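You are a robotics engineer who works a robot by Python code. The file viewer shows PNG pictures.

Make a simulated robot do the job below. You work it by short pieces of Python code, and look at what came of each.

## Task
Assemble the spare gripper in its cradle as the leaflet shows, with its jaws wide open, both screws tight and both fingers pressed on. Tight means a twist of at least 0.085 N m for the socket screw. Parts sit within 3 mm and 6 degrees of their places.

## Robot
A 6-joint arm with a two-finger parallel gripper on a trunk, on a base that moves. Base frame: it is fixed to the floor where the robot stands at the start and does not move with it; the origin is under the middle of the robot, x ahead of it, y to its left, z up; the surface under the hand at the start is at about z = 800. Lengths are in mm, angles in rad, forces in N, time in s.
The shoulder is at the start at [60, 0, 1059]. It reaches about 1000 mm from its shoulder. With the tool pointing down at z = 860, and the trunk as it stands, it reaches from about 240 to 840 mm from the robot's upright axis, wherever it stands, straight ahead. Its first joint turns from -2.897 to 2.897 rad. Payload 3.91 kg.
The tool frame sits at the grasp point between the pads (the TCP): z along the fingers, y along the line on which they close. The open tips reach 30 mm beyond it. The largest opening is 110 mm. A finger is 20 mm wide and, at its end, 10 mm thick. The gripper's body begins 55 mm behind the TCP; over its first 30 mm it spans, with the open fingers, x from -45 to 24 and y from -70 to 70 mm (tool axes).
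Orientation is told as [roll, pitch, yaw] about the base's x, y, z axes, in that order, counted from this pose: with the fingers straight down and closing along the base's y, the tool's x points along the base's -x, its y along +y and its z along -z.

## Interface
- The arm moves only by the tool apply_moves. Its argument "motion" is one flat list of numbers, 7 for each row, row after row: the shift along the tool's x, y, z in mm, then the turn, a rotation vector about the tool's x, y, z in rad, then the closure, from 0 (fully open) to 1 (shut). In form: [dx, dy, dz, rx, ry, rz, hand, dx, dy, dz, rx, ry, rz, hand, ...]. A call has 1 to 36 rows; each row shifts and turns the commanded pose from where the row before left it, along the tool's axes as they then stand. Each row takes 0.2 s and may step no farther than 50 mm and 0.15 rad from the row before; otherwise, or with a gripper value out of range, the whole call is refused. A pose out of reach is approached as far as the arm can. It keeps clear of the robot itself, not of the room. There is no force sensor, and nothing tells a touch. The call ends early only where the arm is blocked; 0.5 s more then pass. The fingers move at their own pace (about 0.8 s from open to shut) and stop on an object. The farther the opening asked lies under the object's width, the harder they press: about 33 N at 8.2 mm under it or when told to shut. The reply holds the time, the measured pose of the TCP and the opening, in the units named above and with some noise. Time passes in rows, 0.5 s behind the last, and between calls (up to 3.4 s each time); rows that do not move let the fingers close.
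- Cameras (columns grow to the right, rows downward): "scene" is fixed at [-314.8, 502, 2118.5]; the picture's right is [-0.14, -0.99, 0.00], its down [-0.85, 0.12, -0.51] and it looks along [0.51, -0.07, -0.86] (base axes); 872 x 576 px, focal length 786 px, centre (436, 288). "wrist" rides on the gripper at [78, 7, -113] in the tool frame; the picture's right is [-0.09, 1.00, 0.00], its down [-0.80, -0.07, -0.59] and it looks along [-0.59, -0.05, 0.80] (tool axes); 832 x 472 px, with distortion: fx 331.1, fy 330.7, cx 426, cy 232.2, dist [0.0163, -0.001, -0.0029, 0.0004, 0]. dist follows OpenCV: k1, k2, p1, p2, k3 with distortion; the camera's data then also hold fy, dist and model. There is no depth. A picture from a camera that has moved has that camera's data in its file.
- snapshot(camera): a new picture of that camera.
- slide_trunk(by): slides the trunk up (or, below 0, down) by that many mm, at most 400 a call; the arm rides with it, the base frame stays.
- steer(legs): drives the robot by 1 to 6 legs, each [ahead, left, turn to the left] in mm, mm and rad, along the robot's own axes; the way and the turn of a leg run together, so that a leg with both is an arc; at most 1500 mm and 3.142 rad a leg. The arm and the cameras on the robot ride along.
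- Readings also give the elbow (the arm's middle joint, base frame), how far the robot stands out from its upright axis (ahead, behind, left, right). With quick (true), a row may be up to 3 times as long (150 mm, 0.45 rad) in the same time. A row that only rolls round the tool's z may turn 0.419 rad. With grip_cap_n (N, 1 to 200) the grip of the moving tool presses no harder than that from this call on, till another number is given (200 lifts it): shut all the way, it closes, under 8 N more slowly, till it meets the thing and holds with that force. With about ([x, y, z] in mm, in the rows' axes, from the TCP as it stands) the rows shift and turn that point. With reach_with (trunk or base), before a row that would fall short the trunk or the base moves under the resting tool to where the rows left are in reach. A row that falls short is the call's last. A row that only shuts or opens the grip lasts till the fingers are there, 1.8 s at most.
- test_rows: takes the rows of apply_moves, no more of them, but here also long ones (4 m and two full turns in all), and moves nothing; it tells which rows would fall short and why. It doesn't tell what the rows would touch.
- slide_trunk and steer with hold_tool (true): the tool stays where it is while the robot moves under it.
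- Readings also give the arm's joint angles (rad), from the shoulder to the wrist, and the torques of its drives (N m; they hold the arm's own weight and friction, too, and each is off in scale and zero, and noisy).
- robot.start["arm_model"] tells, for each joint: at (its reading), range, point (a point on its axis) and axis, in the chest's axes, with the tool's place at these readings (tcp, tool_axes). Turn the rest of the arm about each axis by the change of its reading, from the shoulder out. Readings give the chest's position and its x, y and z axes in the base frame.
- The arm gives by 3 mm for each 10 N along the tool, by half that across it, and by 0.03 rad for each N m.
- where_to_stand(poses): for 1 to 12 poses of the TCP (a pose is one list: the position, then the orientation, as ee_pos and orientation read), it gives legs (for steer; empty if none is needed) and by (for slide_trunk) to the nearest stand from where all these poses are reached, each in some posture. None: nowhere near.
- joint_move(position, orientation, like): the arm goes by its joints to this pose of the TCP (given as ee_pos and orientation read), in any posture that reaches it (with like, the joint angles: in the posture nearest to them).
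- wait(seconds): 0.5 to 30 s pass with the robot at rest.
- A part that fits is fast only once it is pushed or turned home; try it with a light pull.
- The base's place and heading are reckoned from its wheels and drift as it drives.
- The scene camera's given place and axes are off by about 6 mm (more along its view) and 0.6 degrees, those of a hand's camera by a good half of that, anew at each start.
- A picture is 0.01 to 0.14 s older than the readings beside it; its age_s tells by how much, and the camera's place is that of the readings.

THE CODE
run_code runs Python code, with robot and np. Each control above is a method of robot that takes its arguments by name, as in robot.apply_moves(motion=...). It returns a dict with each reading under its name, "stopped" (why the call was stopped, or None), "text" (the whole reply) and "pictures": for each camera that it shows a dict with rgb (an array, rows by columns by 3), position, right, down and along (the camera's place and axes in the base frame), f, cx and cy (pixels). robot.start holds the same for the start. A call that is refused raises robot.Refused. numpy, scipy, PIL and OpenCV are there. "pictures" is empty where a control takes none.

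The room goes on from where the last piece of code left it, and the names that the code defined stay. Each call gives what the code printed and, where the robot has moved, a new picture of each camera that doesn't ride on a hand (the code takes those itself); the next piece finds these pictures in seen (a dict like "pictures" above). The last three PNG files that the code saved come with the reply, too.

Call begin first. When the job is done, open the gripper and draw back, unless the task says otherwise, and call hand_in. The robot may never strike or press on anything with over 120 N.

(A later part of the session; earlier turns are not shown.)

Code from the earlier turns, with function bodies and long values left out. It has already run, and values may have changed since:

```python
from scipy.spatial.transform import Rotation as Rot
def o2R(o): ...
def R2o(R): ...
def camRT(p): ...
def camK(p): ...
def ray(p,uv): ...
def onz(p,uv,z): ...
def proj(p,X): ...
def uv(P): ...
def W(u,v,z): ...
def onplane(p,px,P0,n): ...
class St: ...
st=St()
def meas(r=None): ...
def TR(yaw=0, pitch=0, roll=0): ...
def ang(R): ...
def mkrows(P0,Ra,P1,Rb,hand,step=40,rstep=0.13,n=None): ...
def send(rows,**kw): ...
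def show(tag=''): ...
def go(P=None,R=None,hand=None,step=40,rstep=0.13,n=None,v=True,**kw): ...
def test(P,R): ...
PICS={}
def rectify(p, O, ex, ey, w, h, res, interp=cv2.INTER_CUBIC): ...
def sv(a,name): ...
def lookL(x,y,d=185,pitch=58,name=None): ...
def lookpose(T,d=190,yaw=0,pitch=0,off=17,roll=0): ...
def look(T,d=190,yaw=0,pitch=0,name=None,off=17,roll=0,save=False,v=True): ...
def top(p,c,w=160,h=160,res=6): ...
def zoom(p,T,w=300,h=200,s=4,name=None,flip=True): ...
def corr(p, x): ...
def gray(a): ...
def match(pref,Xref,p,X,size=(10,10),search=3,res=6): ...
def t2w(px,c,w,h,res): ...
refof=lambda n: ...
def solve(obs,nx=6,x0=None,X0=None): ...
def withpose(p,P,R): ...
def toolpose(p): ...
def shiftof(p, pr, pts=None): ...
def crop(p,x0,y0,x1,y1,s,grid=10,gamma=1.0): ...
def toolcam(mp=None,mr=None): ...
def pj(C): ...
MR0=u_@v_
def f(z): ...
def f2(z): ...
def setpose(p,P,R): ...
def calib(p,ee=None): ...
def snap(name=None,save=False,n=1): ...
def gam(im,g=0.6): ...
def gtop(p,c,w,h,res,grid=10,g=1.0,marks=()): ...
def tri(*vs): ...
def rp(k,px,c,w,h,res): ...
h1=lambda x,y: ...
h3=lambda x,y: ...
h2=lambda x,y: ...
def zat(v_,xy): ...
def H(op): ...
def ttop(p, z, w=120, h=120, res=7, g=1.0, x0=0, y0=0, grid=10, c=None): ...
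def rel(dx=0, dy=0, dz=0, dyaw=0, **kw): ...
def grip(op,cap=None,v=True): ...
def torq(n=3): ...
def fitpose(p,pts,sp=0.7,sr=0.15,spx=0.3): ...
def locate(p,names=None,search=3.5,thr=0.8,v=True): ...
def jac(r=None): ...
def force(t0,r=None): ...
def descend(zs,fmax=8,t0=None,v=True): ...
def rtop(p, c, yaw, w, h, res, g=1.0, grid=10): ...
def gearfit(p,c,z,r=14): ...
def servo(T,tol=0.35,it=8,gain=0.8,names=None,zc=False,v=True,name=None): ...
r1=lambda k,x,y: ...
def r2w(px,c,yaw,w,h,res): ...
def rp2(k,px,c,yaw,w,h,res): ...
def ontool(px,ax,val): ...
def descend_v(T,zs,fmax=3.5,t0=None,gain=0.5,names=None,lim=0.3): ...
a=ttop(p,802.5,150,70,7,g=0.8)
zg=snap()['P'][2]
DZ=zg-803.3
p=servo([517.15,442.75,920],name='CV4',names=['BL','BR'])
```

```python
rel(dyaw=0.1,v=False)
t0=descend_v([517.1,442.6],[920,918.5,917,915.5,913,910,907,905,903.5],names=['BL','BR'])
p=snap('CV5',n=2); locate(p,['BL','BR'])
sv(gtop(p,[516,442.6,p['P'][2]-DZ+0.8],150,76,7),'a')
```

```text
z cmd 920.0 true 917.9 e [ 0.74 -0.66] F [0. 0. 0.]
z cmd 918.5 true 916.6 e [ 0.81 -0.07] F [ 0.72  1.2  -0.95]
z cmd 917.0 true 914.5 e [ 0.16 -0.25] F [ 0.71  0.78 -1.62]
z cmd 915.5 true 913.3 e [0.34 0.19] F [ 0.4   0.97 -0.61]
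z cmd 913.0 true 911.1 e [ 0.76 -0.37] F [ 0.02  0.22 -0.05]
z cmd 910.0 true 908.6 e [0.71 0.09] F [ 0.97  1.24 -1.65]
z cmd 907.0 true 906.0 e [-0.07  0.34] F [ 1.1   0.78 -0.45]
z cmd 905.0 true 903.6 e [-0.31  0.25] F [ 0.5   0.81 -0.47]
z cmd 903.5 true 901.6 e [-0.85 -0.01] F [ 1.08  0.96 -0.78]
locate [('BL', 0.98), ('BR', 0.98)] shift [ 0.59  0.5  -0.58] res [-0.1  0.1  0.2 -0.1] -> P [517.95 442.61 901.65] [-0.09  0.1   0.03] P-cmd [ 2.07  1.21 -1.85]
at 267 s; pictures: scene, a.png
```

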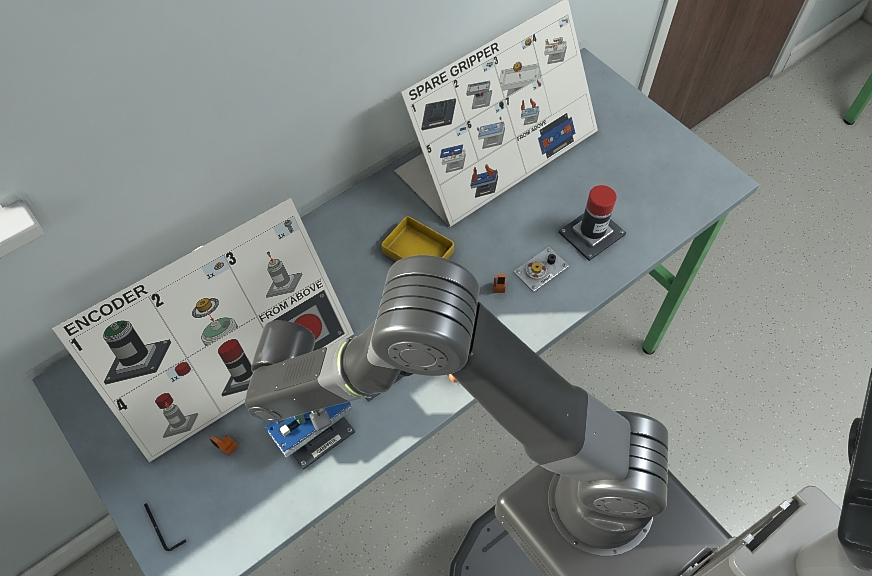

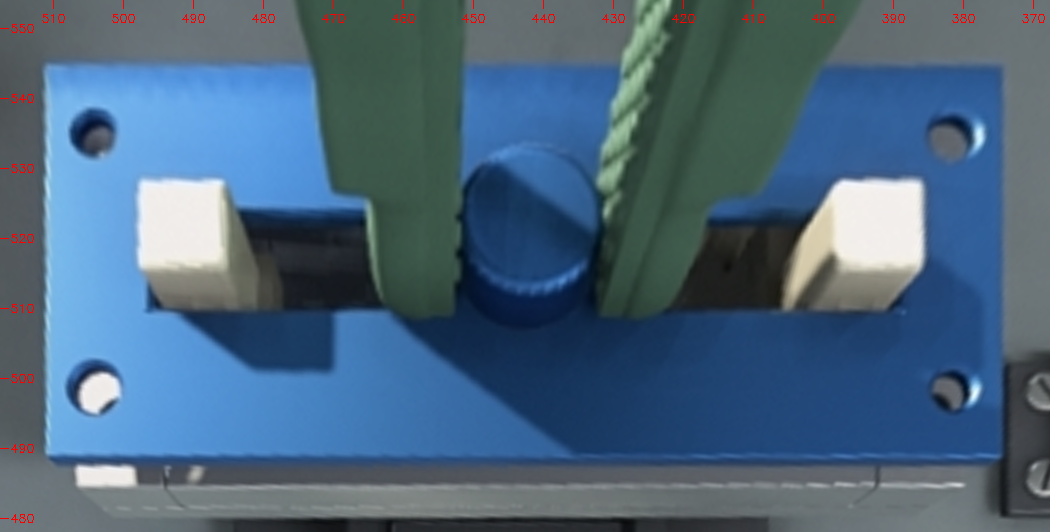

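```python
p=servo([517.1,442.6,901],names=['BL','BR'],it=4)
t0=descend_v([517.1,442.6],[902.5,901.5,900.5,899.5,898.5,897.5,896.5,895.5,894.5,893.5],names=['BL','BR'],t0=t0,fmax=4.5)
p=snap('CV6',n=2); locate(p,['BL','BR'])
sv(gtop(p,[516,442.6,p['P'][2]-DZ+0.8],150,76,7),'a')
```

```text
servo 0 e [-0.85 -0.01 -0.65] [-0.09  0.1   0.03] 
 servo 1 e [ 0.53  0.25 -0.73] [-0.06  0.14  0.02] 
 servo 2 e [ 0.52  0.16 -0.78] [-0.06  0.13  0.02] 
 servo 3 e [-1.13 -0.11 -0.61] [-0.08  0.14 -0.01] 
z cmd 902.5 true 900.6 e [-1.14 -0.41] F [ 0.16  0.58 -0.9 ]
z cmd 901.5 true 899.4 e [-0.15 -0.17] F [ 1.55  0.9  -0.74]
z cmd 900.5 true 898.3 e [0.23 0.43] F [ 0.94  1.28 -0.86]
z cmd 899.5 true 897.1 e [0.04 0.23] F [ 0.95  0.94 -0.86]
z cmd 898.5 true 897.0 e [-0.01  0.24] F [ 0.33  0.85 -0.02]
z cmd 897.5 true 895.6 e [-0.43  0.25] F [ 0.15  0.74 -1.38]
z cmd 896.5 true 894.7 e [-0.41  0.13] F [ 0.77  0.79 -1.48]
z cmd 895.5 true 894.5 e [-0.44  0.13] F [0.22 0.58 1.97]
z cmd 894.5 true 894.4 e [-0.35 -0.1 ] F [ 2.35 -0.01  3.17]
z cmd 893.5 true 894.3 e [-0.32 -0.15] F [1.37 2.19 7.  ]
contact
locate [('BL', 0.98), ('BR', 0.98)] shift [1.12 0.19 0.19] res [0.  0.1 0.  0. ] -> P [517.42 442.75 894.28] [-0.05  0.06  0.01] P-cmd [2.66 0.81 0.78]
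at 272 s; pictures: scene, a.png
```

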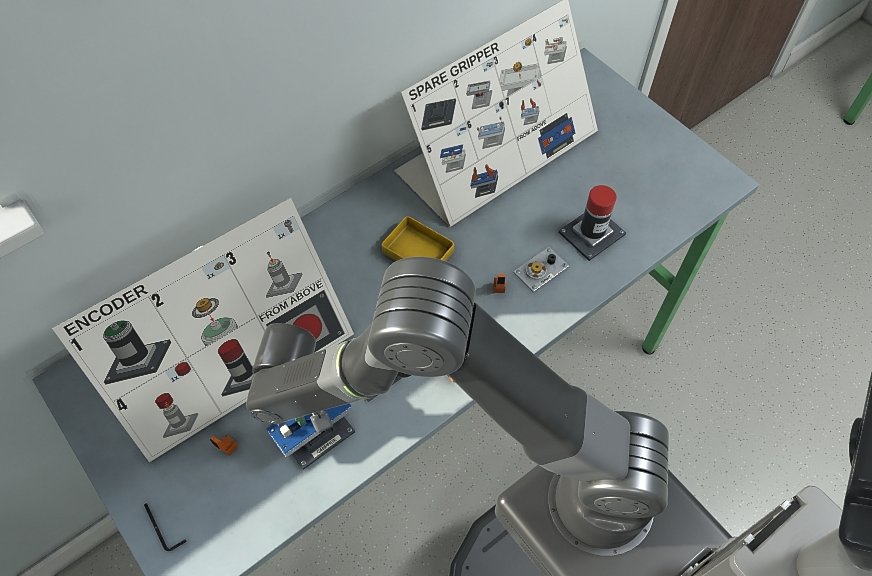

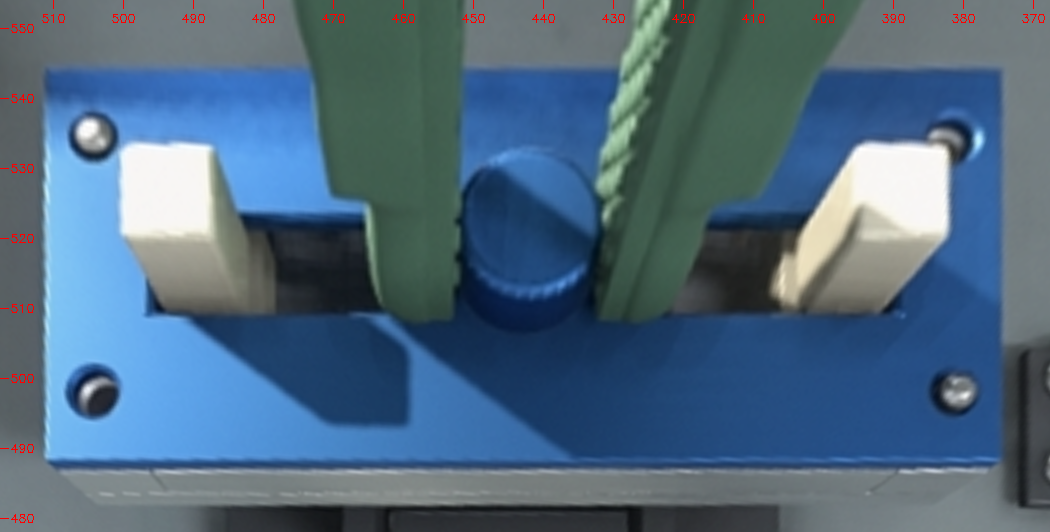

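```python
rel(dz=2,v=False); grip(30,v=False); rel(dz=55,step=10,v=False)
go([525,432,950],TR(0),hand=H(70),v=False)
p=snap('B0',n=2); locate(p,['BL','BR']); a=gtop(p,[516,442.6,863.6],150,76,7)
go([525,432,965],TR(70),v=False); go([510,445,950],TR(143),v=False)
p=snap('B1',n=2); locate(p,['BL','BR','TL','TR']); b=gtop(p,[516,442.6,863.6],150,76,7)
sv(np.vstack([a,b]),'a'); sv(p['rgb'],'b')
```

```text
locate [('BL', 0.98), ('BR', 0.97)] shift [ 0.93  0.03 -0.44] res [-0.2  0.   0.2  0. ] -> P [526.51 433.41 948.19] [-0.11  0.09 -0.13] P-cmd [ 1.51  1.41 -1.81]
locate [('TL', 0.89)] shift [ 0.41 -0.08 -0.05] res [-0. -0.] -> P [511.85 444.88 948.61] [143.    -0.22   0.03] P-cmd [ 1.85 -0.12 -1.39]
at 281 s; pictures: scene, a.png, b.png
```

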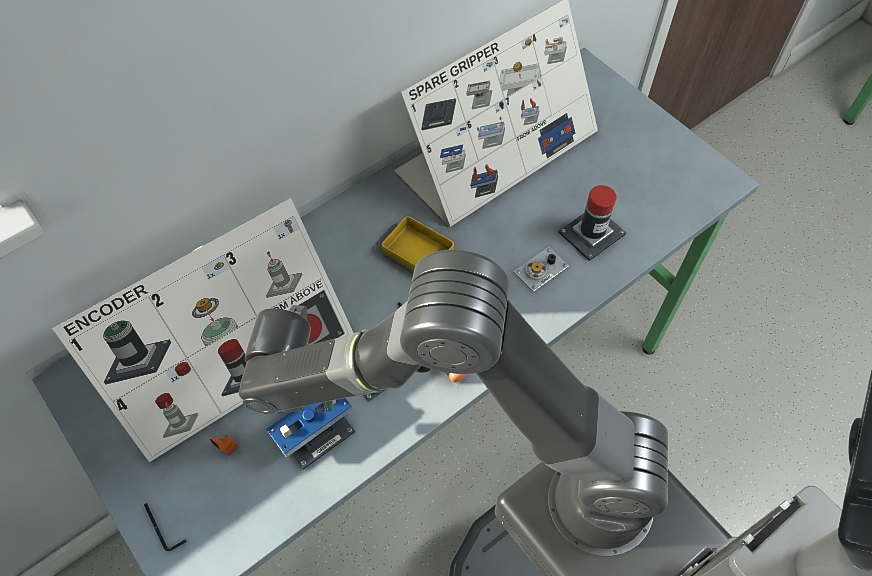

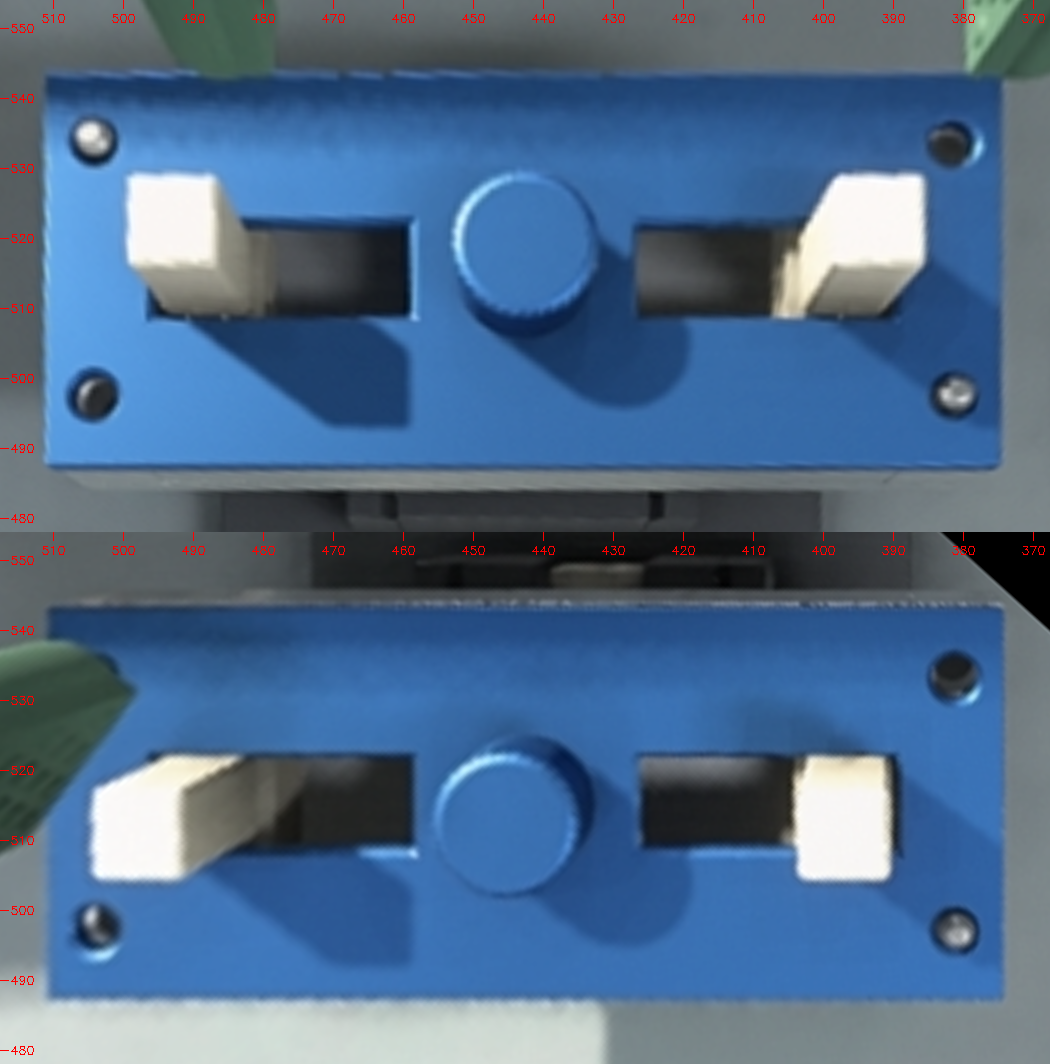

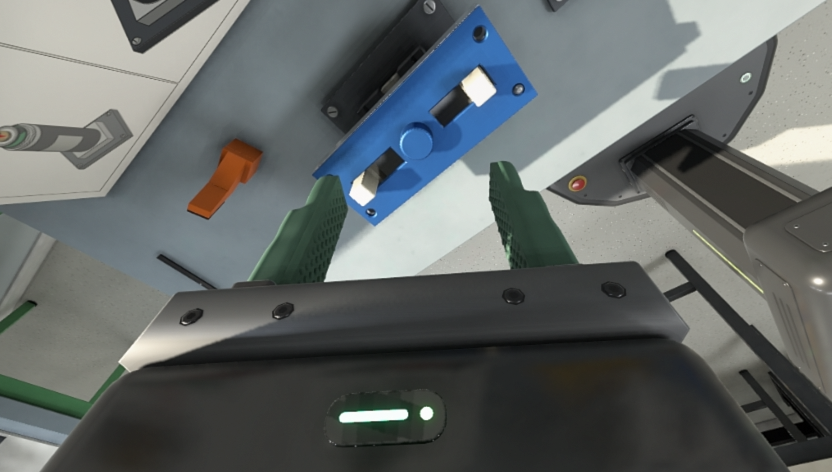

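```python
go([515,400,985],TR(70),v=False); go([515,300,980],TR(0),v=False)
SCW=np.array([513,293,818.])
p=look(SCW,180,0,0,'S1',off=20); p=snap('S1',n=3); 
go(st.P+[0,0,30],v=False)
p=look(SCW,185,0,35,'S2',off=20); p=snap('S2',n=3)
sv(np.vstack([gam(zoom(PICS['S1'],SCW,150,70,8),0.55),gam(zoom(PICS['S2'],SCW,150,70,8),0.55)]),'a')
```

```text
meas [531.59 281.85 873.  ] [ 0.07 -0.06 -0.11] | err [ 1.78 -0.1  -0.83] [-0.11  0.06  0.07] open 70.0 q [-0.44  0.78  0.    1.73 -0.    0.63  0.42]
 meas [511.66 282.78 889.1 ] [-0.16 16.1   0.  ] | err [21.02  0.83 12.86] [ 0.03 18.9  -0.16] open 70.0 q [-0.48  0.69  0.    2.05 -0.71  0.19  1.14]
at 289 s; pictures: scene, a.png
```

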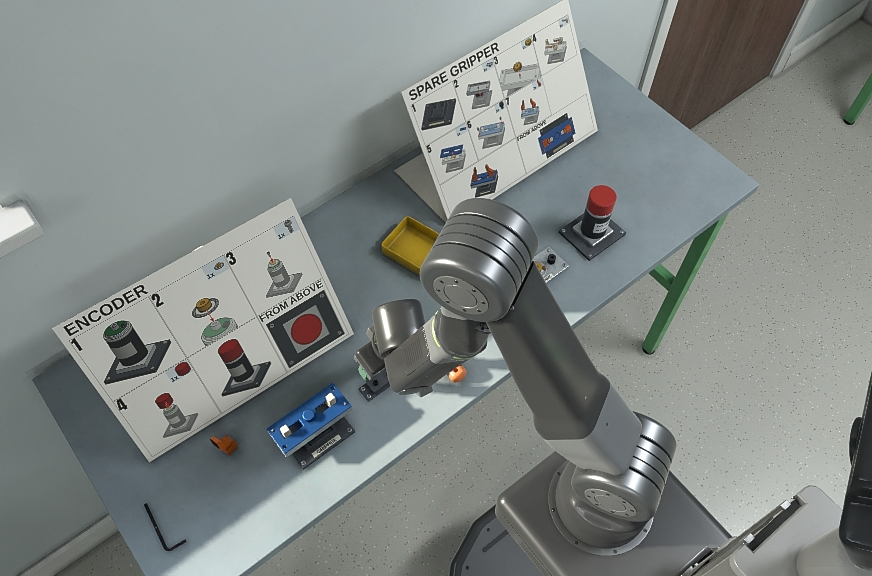

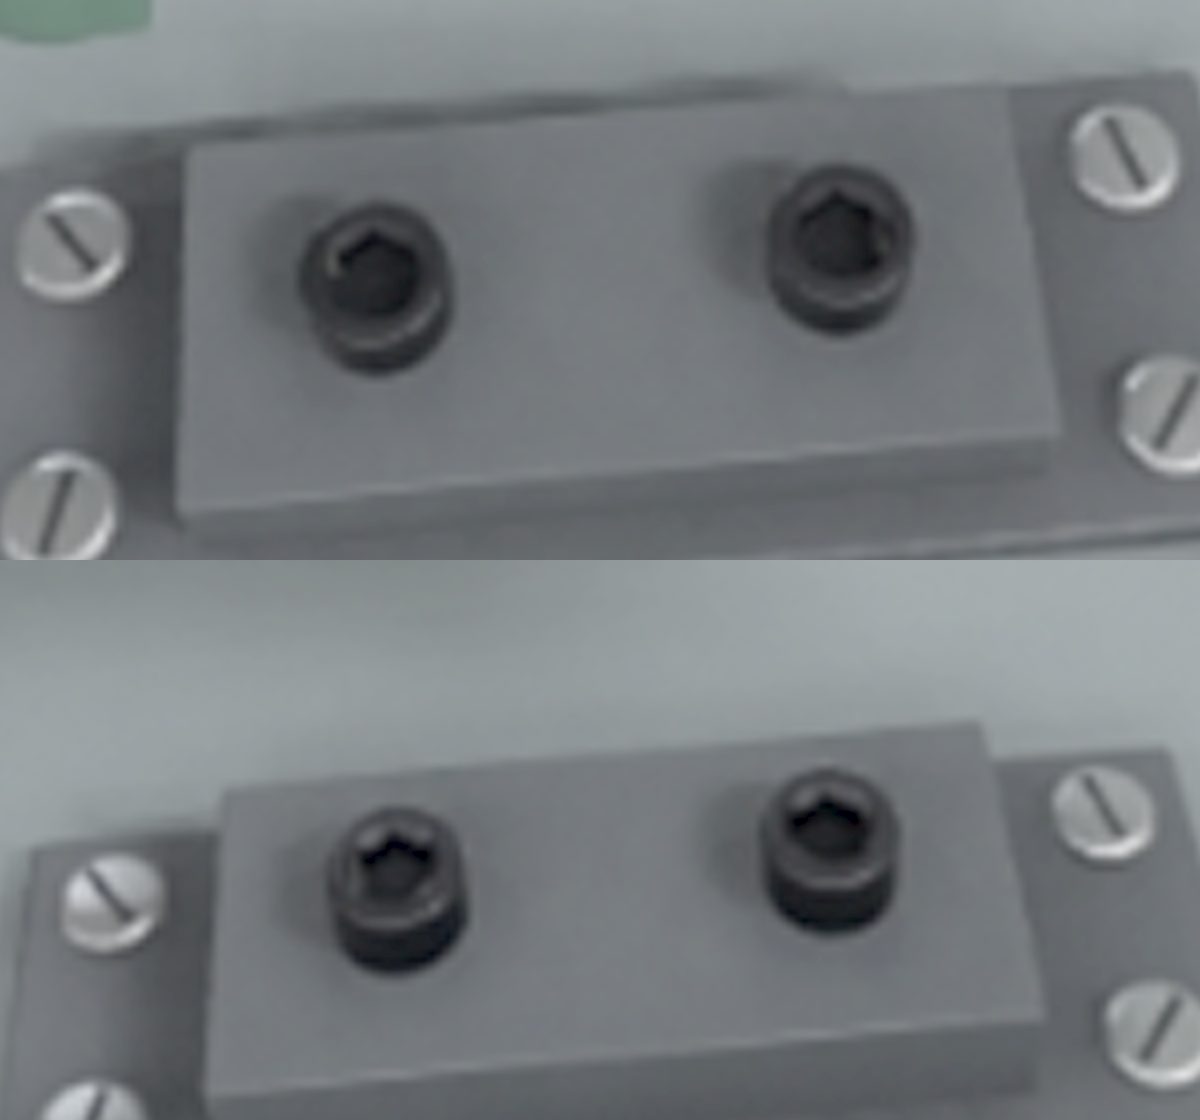

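```python
print(st.last['text'])
st.P,st.R=meas()
p=PICS['S2']; p['cP'],p['cR']=st.P.copy(),st.R.copy(); calib(p,p['ee'])
_send=send
def send(rows,**kw):
    r=_send(rows,**kw); P,R=meas()
    if 'short' in r['text'] or np.linalg.norm(P-st.P)>15 or np.linalg.norm(Rot.from_matrix(R@st.R.T).as_rotvec())>0.08:
        print('DEVIATION',r['text'][:400]); st.P,st.R=P,R; raise RuntimeError('fell short')
    return r
rel(dz=15)
```

```text
clock: 289.0
ee_pos: [300.6, 501.4, 889.1]
orientation: [0.0, -0.281, 0.523]
opening: 70.0
joint angles: [-0.478, 0.691, 0.0, 2.051, -0.709, 0.192, 1.143]
joint torques: [0.05, -14.69, -0.21, -1.12, -0.41, -0.17, -0.23]
elbow: [134.7, 386.8, 1422.8]
out of reach, approached as far as the arm can: row 3 (row 3: the arm can't take that pose from this posture; short by 6.0 mm and 0.087 rad)
joints allow a turn about the tool's z of: [1.92, -4.189]
trunk travel left (down, up): [-474.0, 66.0]
robot x, y, heading: [-44.3, 159.0, 0.508]
stands out: [495.0, 280.0, 280.0, 280.0]
chest position: [-45.5, 163.7, 1059.3]
chest axes: [[0.8747, 0.4847, -0.0008], [-0.4847, 0.8747, -0.0006], [0.0004, 0.0009, 1.0]]
 meas [513.99 280.62 903.7 ] [-0.16 16.21 -0.  ] | err [ 2.33 -2.16 -0.4 ] [-0.   -0.11  0.  ] open 70.0 q [-0.49  0.65  0.    2.02 -0.54  0.25  0.99]
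at 290 s; pictures: scene
```

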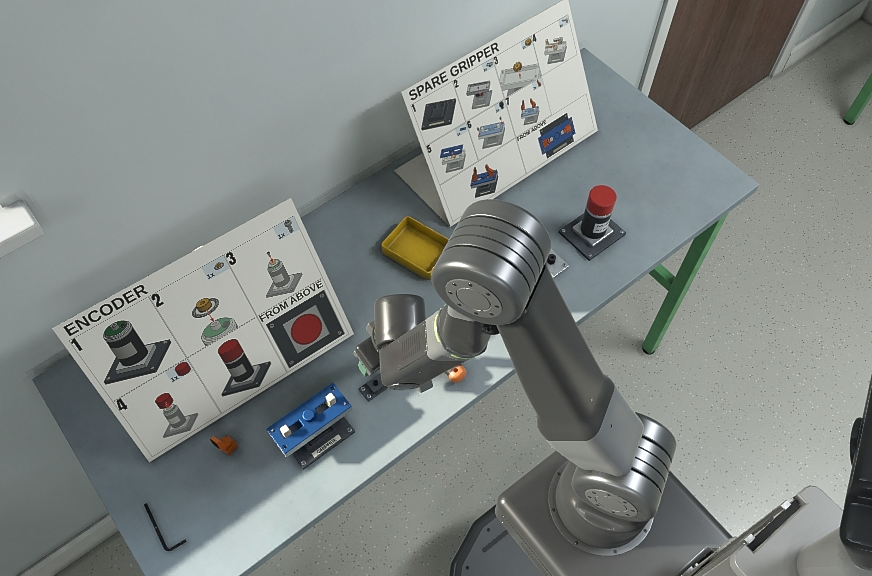

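```python
def resync(moves=((3,0,4),(0,3,-4),(-3,0,4),(0,-3,-4),(2,2,3),(-2,-2,-3))):
    dP=[];dR=[]
    for d in moves:
        go(st.P+d,v=False); p=snap(); Rc,t=p['raw']; Rr=Rc.T@MR0
        dP+= [p['Pcam']-st.P,p['ee'][0]-st.P]; dR+=[Rot.from_matrix(Rr@st.R.T).as_rotvec(),Rot.from_matrix(p['ee'][1]@st.R.T).as_rotvec()]
    print('resync',np.mean(dP,0),np.degrees(np.mean(dR,0)))
    st.P=st.P+np.mean(dP,0); st.R=Rot.from_rotvec(np.mean(dR,0)).as_matrix()@st.R
go([515,290,915],TR(0),v=False); resync()
go([515,290,920],TR(80,10),v=False)
P,R=lookpose(SCW,175,80,35,20); print(P,test(P,R))
p=look(SCW,175,80,35,'S3',off=20); p=snap('S3',n=3); sv(gam(zoom(p,SCW,120,90,9),0.55),'a')
go([515,290,950],TR(40),v=False); go([500,400,990],TR(0),v=False); go([500,640,990],v=False)
p=look([505,745,803],230,0,0,'HK0',off=20); sv(gtop(p,[505,745,804],170,150,6),'b'); sv(p['rgb'],'c')
```

```text
resync [ 1.11  0.31 -0.12] [-0.1   0.1  -0.05]
[521.42 277.13 870.51] every row is in reach
 meas [518.53 276.48 871.3 ] [80.17 35.18  0.  ] | err [-2.89 -0.65  0.79] [ 0.18 -0.03  0.17] open 70.0 q [-0.1   0.8   0.    1.73  1.    0.72 -2.13]
 meas [504.57 733.76 906.1 ] [ 0.41  0.17 -0.23] | err [-0.13 -0.19  0.28] [-0.23 -0.17  0.41] open 70.0 q [-1.07  1.15  0.    0.77 -0.    1.23  1.05]
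at 306 s; pictures: scene, a.png, b.png, c.png
```

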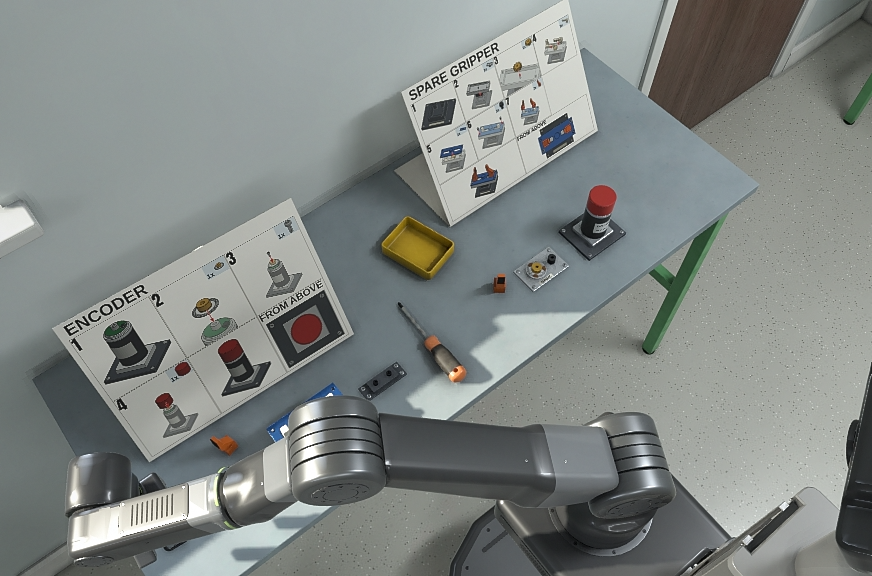

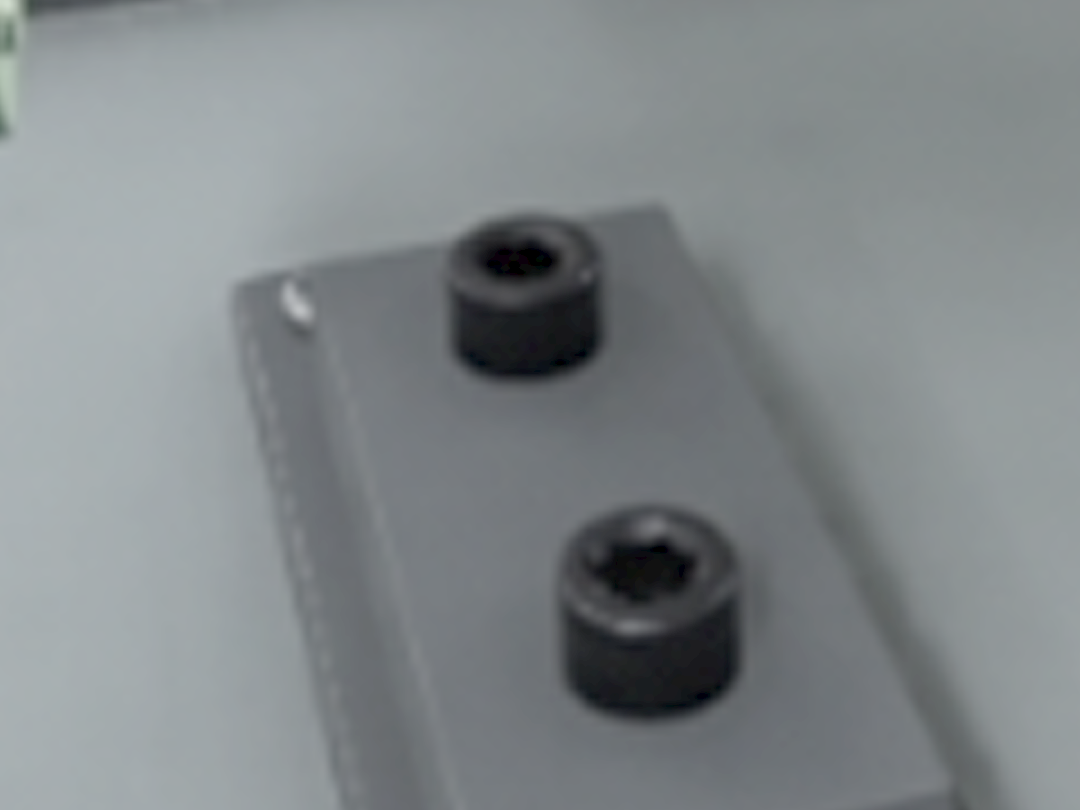

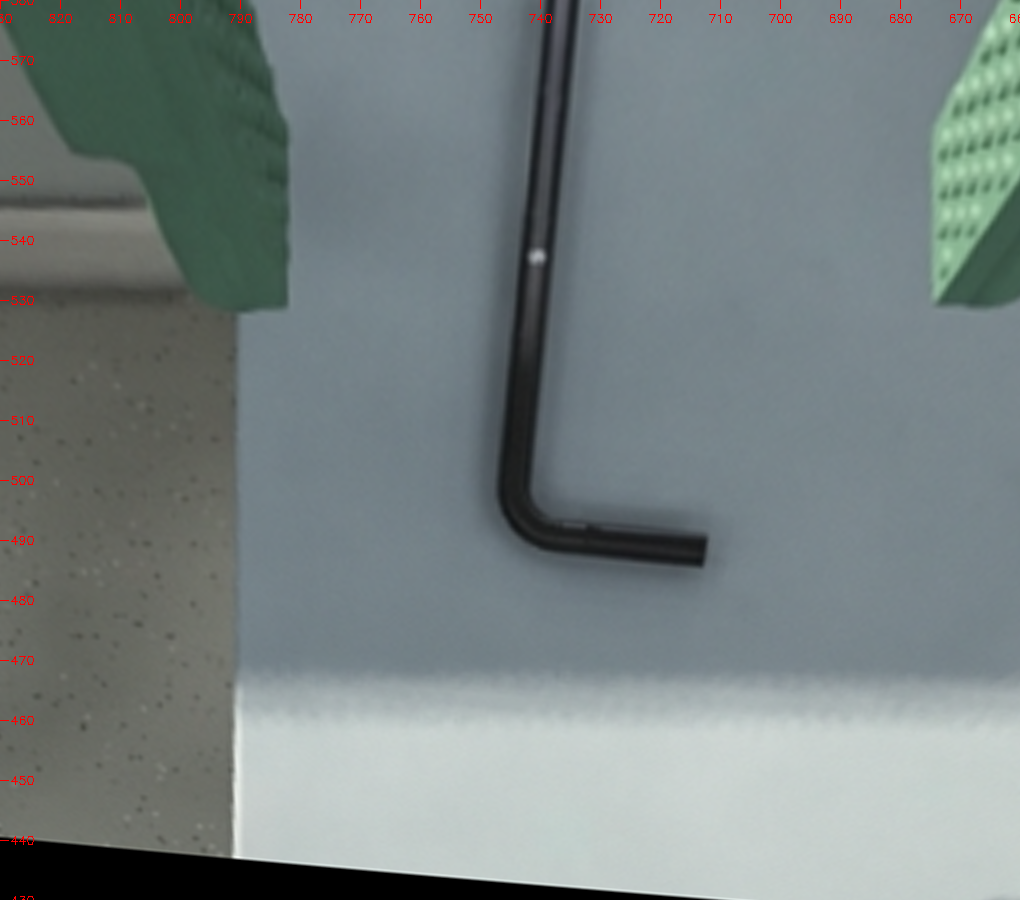

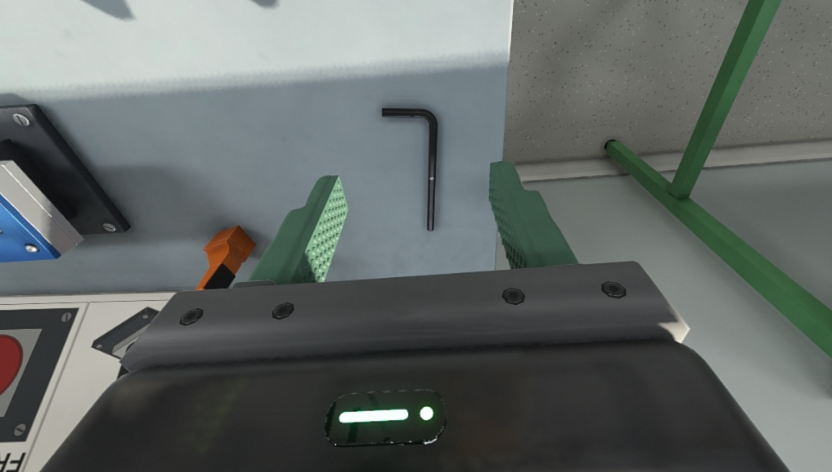

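```python
go([500,640,990],v=False); go([500,400,990],v=False)
def zp(k,T,w,h,s,x,y):
    p=PICS[k]; c=proj(p,T)[0]; return p,np.array([(w*s-1-x-w*s/2)/s+c[0],(h*s-1-y-h*s/2)/s+c[1]])
s1=lambda x,y: zp('S1',SCW,150,70,8,x,y); s3=lambda x,y: zp('S3',SCW,120,90,9,x,y)
print('L top',tri(s1(375,272),s3(524,260))); print('R top',tri(s1(841,233),s3(650,570)))
print('block TL',tri(s1(188,147),s3(665,205)),'TR',tri(s1(1005,86),s3(952,792)))
sv(np.vstack([np.hstack([gtop(PICS[k],[513,293,zz],60,30,9,g=0.55,grid=5) for zz in [814,820]]) for k in ['S0','S1','S2','S3']]),'a')
```

```text
L top (array([515.08, 307.35, 818.  ]), [0.61, 0.56])
R top (array([514.95, 277.14, 818.02]), [0.64, 0.7])
block TL (array([527.28, 320.49, 811.74]), [0.51, 0.45]) TR (array([526.38, 263.89, 812.35]), [0.52, 0.64])
at 309 s; pictures: scene, a.png
```

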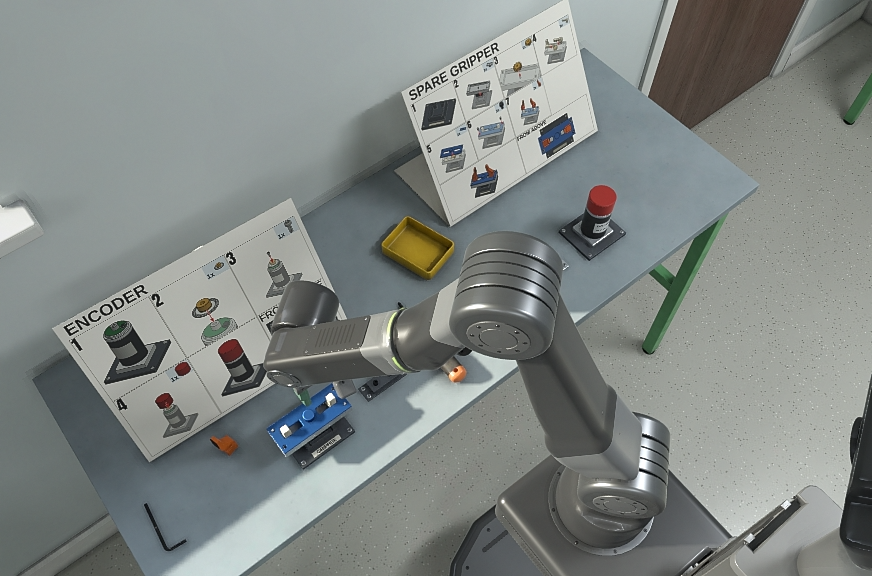

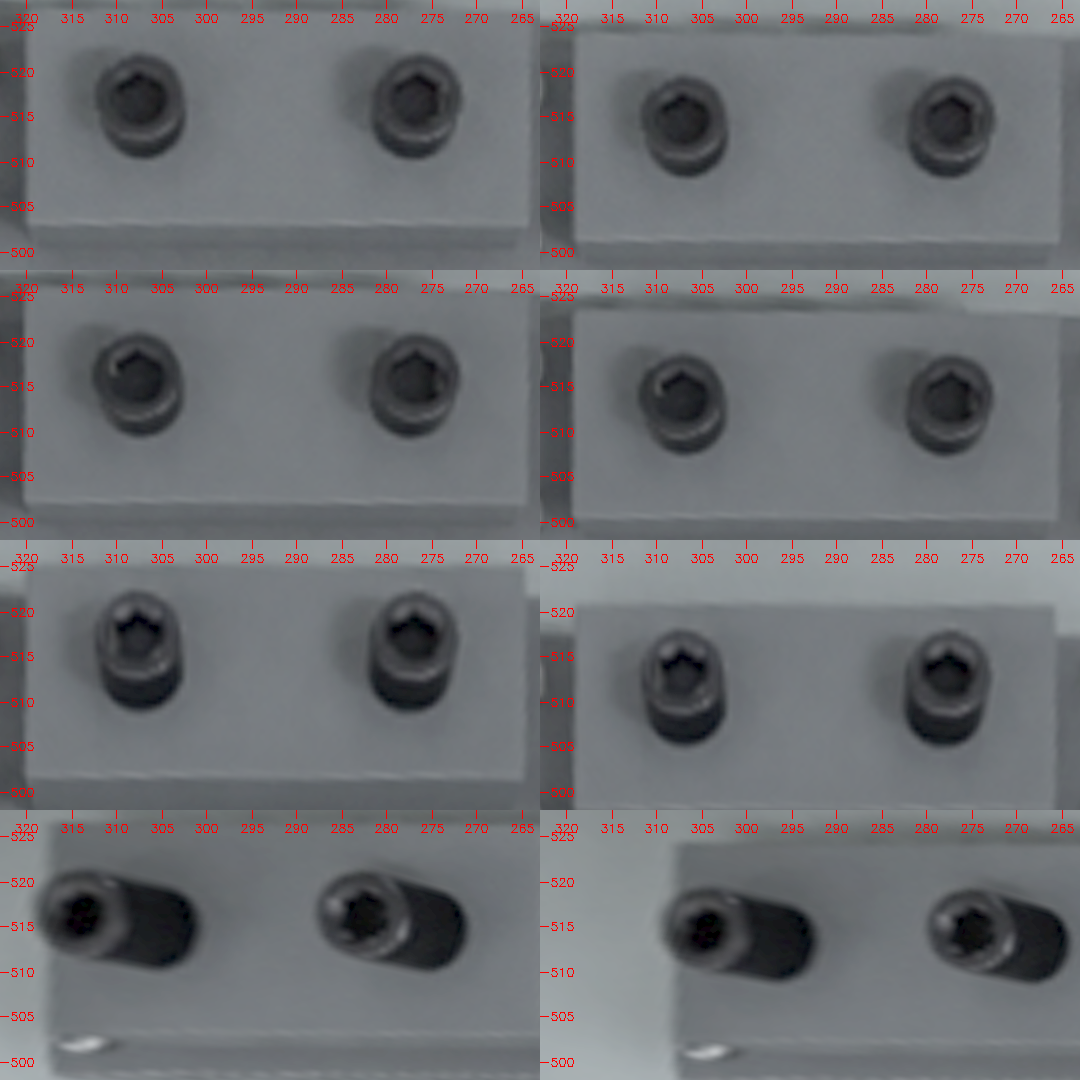

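```python
go([515,307,950],TR(-37),hand=H(20),v=False)
go([515,307.3,856],step=20,v=False)
p=snap('S4',n=3); a=ttop(p,818,40,40,12,g=0.55,grid=5); print(p['P'])
sv(a,'a')
```

```text
[514.98 307.85 855.96]
at 312 s; pictures: scene, a.png
```

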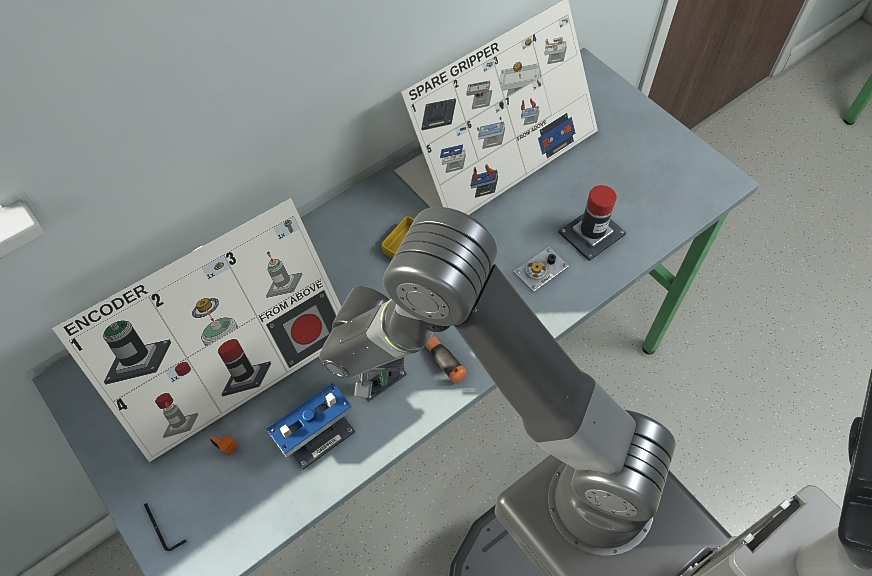

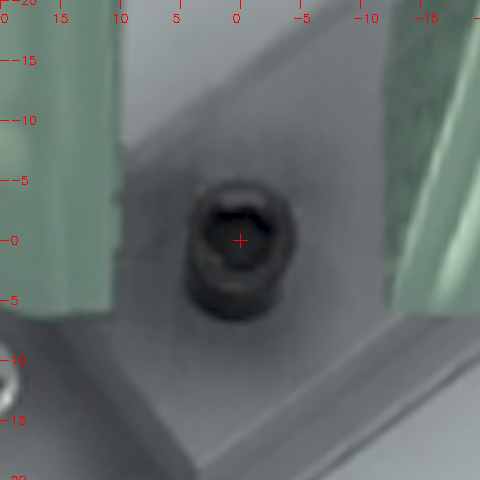

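```python
def touch(zs,fmax=2.5,lm=None):
    t0=None
    for zz in zs:
        go([st.P[0],st.P[1],zz],v=False,step=6)
        if t0 is None: t0=np.array(st.last['joint torques'])
        Fx=force(t0); p=snap('last')
        if lm: locate(p,lm,v=False)
        print('z cmd %.1f est %.1f'%(zz,p['P'][2]),'F',Fx)
        if Fx[2]>fmax: print('contact'); break
    return p
p=touch([848,845,844,843,842,841,840,839])
sv(ttop(p,818,40,40,12,g=0.55,grid=5),'a')
```

```text
z cmd 848.0 est 848.1 F [0. 0. 0.]
z cmd 845.0 est 845.2 F [-0.21 -0.01  1.03]
z cmd 844.0 est 844.6 F [-0.99  0.65  2.06]
z cmd 843.0 est 843.9 F [ 1.36 -2.07  4.69]
contact
at 315 s; pictures: scene, a.png
```

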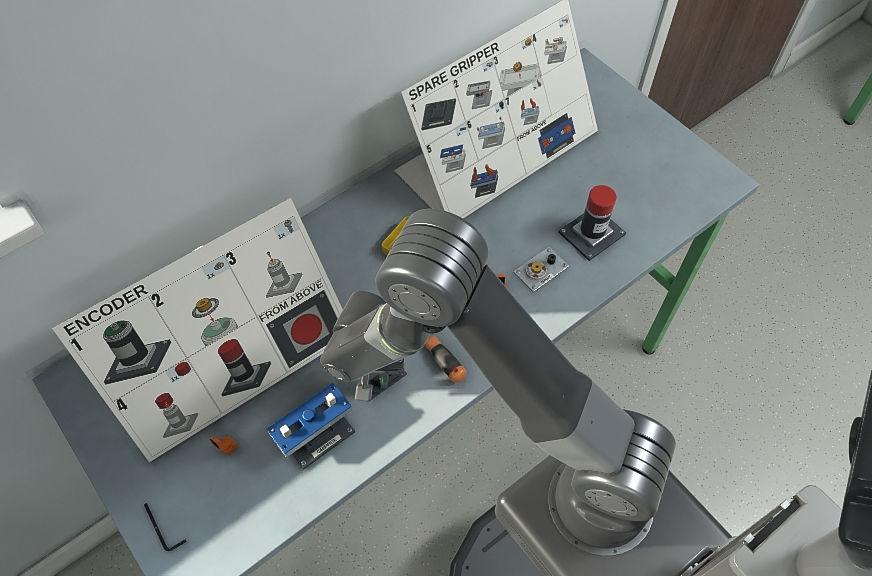

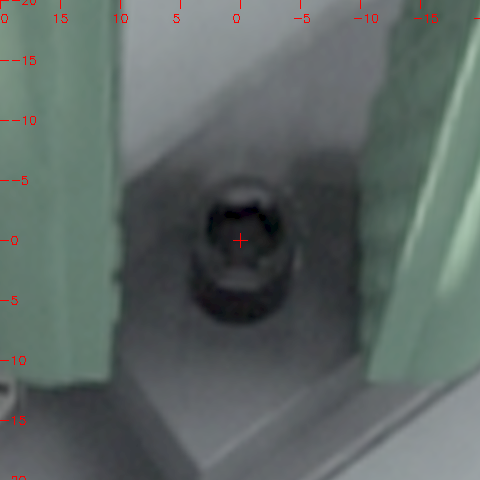

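```python
go([st.P[0],st.P[1],845.5],v=False)
t0=torq(2)
grip(0,cap=33)
p=snap('S5',n=3); zg=p['P'][2]; print('zg',zg); a=ttop(p,zg-25.5,40,40,12,g=0.55,grid=5)
for dz in [2,3,5,10]:
    rel(dz=dz,v=False,step=5); print(st.P[2],force(t0),st.last['opening'])
p=snap('S6',n=3); b=ttop(p,p['P'][2]-25.5,40,40,12,g=0.55,grid=5)
sv(np.hstack([a,b]),'a')
```

```text
grip meas [514.21 307.89 846.7 ] [-36.72   0.06   0.11] | err [-0.79  0.59  1.2 ] [ 0.06 -0.11  0.28] open 8.8 q [-0.5   0.83  0.    1.76  0.    0.55  1.13]
zg 846.0682928797231
847.5 [-0.27  0.49 -0.26] 8.7
850.5 [-0.43  0.06 -0.23] 8.7
855.5 [-1.15  0.15  1.5 ] 8.7
865.5 [-1.77 -0.36  2.65] 8.7
at 320 s; pictures: scene, a.png
```

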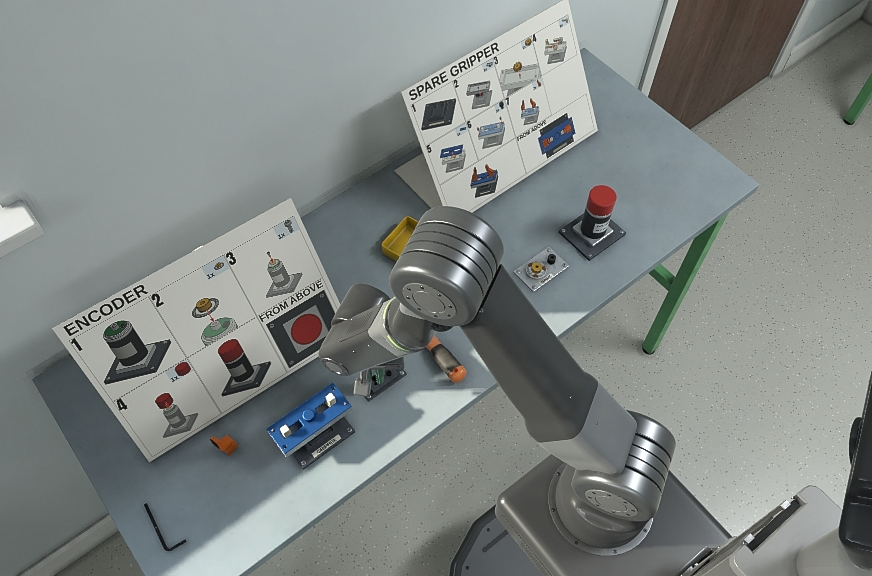

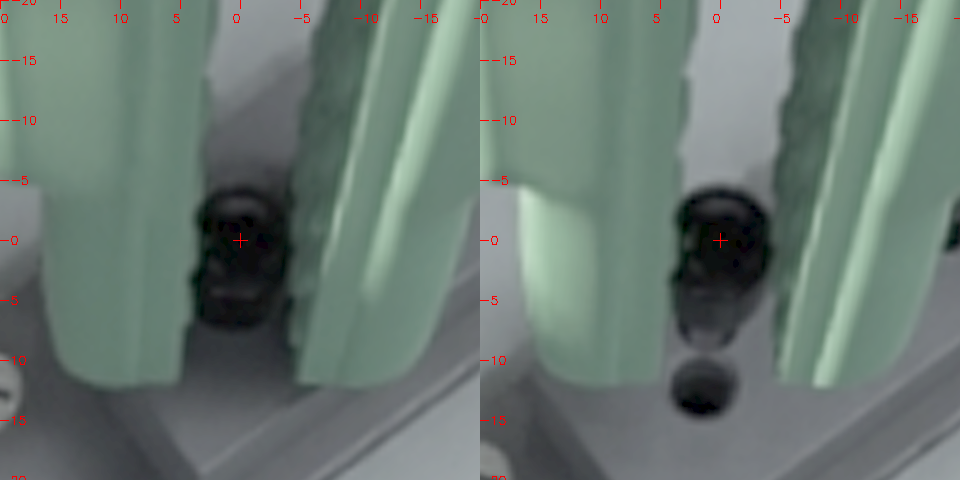

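```python
go([510,330,960],v=False,step=25); go([497.7,503.9,950],v=False,step=30); go([497.7,503.9,915],step=15,v=False)
p=snap('S7',n=3); locate(p,['BL','BR'])
sv(np.hstack([gtop(p,[497.7,503.9,863.6],40,40,12,g=0.7,grid=5),ttop(p,p['P'][2]-37.5,40,40,12,g=0.55,grid=5)]),'a'); sv(p['rgb'],'b')
```

```text
locate [('BL', 0.93), ('BR', 0.95)] shift [ 0.14  0.64 -0.2 ] res [ 0.  -0.1  0.1  0. ] -> P [497.35 504.6  914.32] [-36.85  -0.03   0.09] P-cmd [-0.35  0.7  -0.68]
at 324 s; pictures: scene, a.png, b.png
```

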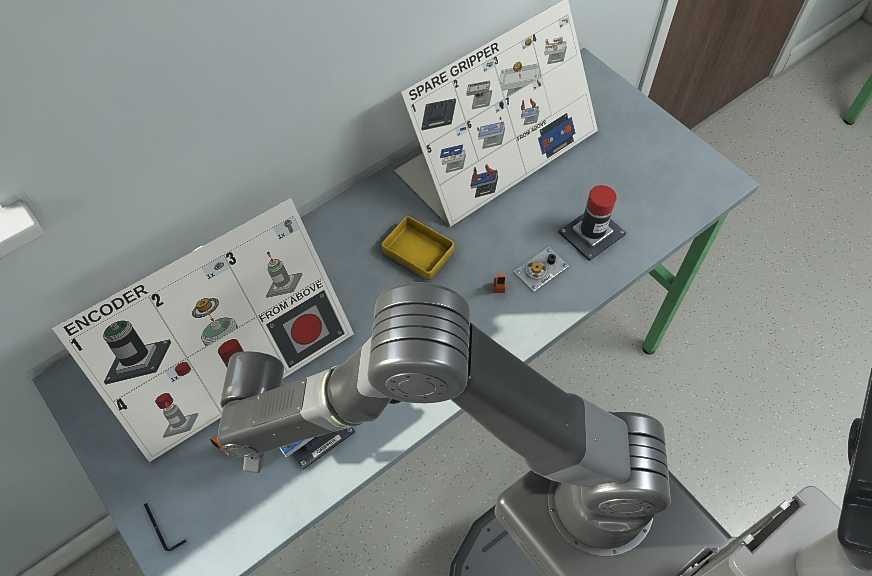

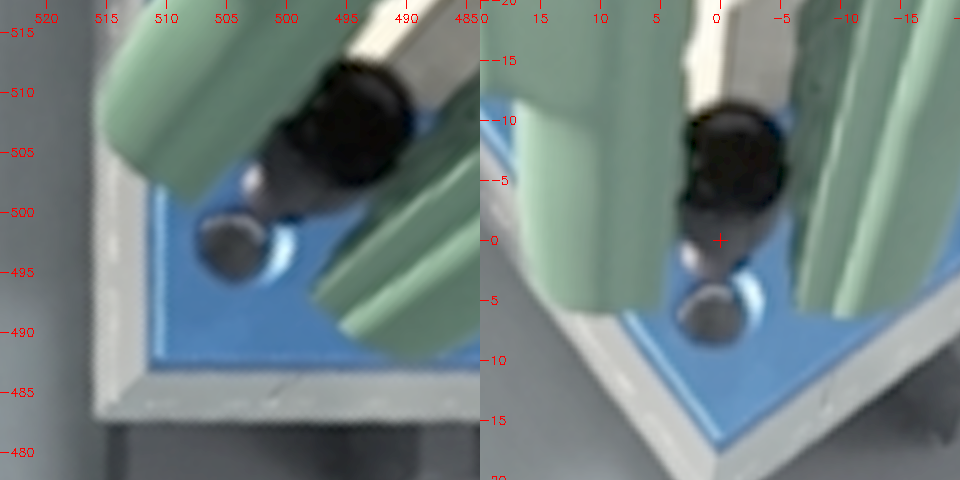

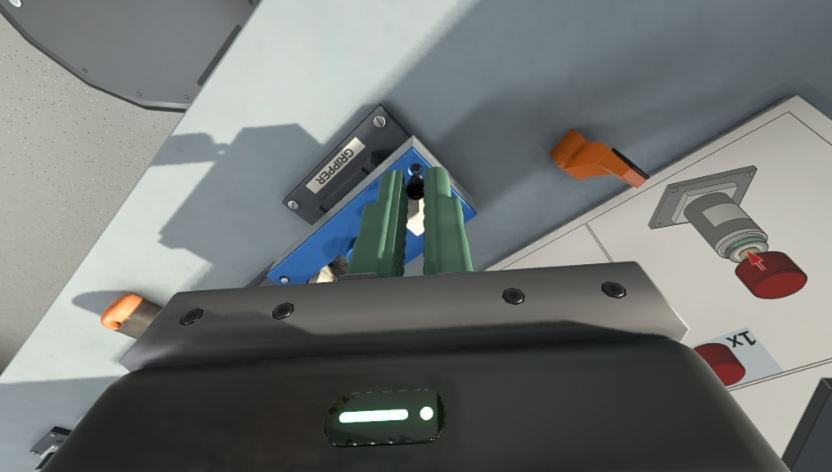

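```python
go([498.1,502.8,905],v=False,step=5)
p=servo([497.9,503.25,904],names=['BL','BR'])
a=ttop(p,863.6,30,30,14,g=0.6,grid=5)
t0=descend_v([497.9,503.25],[904,903,902,901,900,899,898,897,896,895,894],names=['BL','BR'],fmax=3)
p=snap('S8',n=3); locate(p,['BL','BR'])
sv(np.hstack([a,ttop(p,863.6,30,30,14,g=0.6,grid=5)]),'a')
```

```text
servo 0 e [-0.21 -0.06 -1.05] [-36.84   0.03   0.11] 
z cmd 904.0 true 904.5 e [0.19 0.05] F [0. 0. 0.]
z cmd 903.0 true 903.9 e [ 0.05 -0.19] F [-0.5  -0.49  1.19]
z cmd 902.0 true 901.9 e [0.77 0.41] F [-0.08  0.57 -1.04]
z cmd 901.0 true 901.9 e [-0.71  0.18] F [-1.13 -0.63 -0.39]
z cmd 900.0 true 900.5 e [-0.4   0.11] F [-0.36  0.31  1.68]
z cmd 899.0 true 900.0 e [-0.33 -0.21] F [-1.18 -0.31  4.66]
contact
locate [('BL', 0.92), ('BR', 0.96)] shift [ 0.17 -0.17  0.49] res [ 0.1 -0.  -0.1  0.1] -> P [498.23 503.46 900.  ] [-36.88   0.07  -0.03] P-cmd [0.3  0.31 1.  ]
at 328 s; pictures: scene, a.png
```

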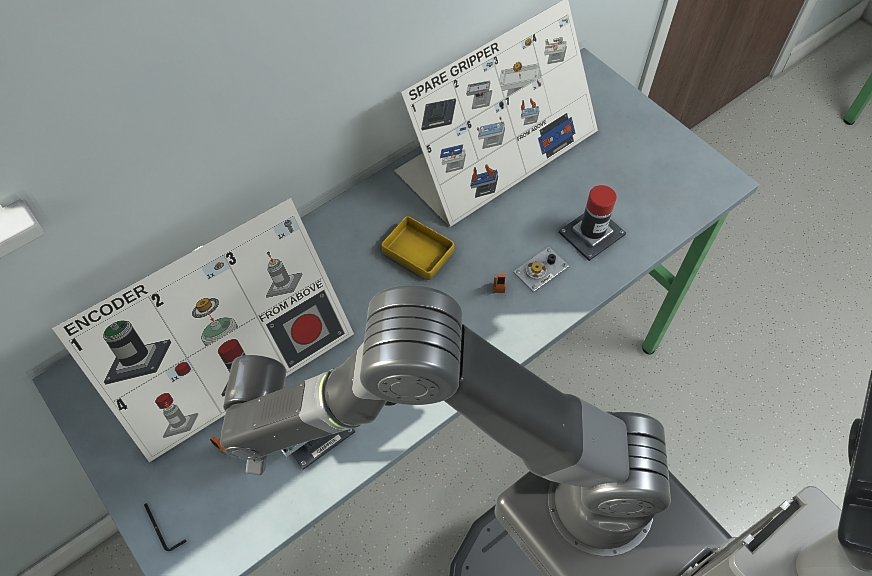

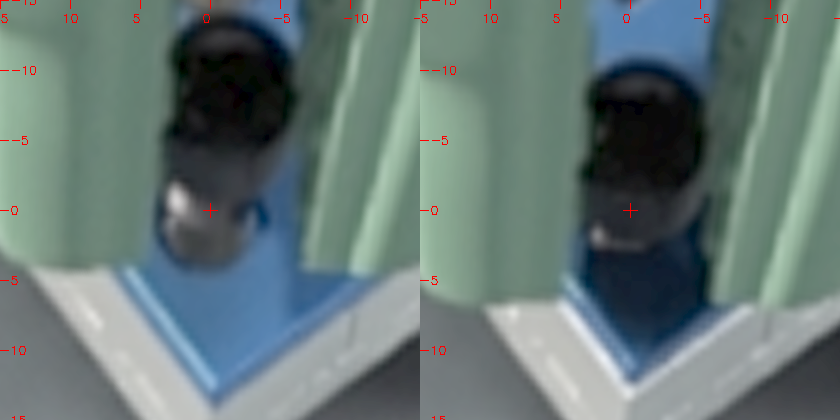

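```python
ims=[ttop(snap(n=5),863.6,24,24,14,g=0.4,grid=5)]
P0=st.P.copy()
for dx,dy in [(1.2,0),(0,1.2),(-1.2,0),(0,-1.2),(0,0)]:
    go(P0+st.R@np.array([dx,dy,0]),v=False); p=snap(n=3); locate(p,['BL','BR'],v=False)
    print(dx,dy,'true d',st.R.T@(p['P']-[497.9,503.25,900]),'z',p['P'][2],'F',st.R.T@force(t0))
    ims.append(ttop(p,863.6,24,24,14,g=0.4,grid=5))
sv(np.vstack([np.hstack(ims[:3]),np.hstack(ims[3:])]),'a')
```

```text
1.2 0 true d [ 0.28  0.23 -0.12] z 900.1211141577678 F [-2.4  -0.52 -0.72]
0 1.2 true d [ 0.54  1.06 -0.28] z 900.2759580268046 F [ 1.06 -2.27 -2.79]
-1.2 0 true d [ 0.05  0.77 -0.09] z 900.0894704741509 F [ 1.38  1.03 -2.04]
0 -1.2 true d [ 0.42 -0.23 -0.01] z 900.0088912941112 F [ 0.18  2.04 -1.44]
0 0 true d [ 0.73 -0.31  0.11] z 899.8867458560942 F [-0.21 -0.94 -2.6 ]
at 331 s; pictures: scene, a.png
```

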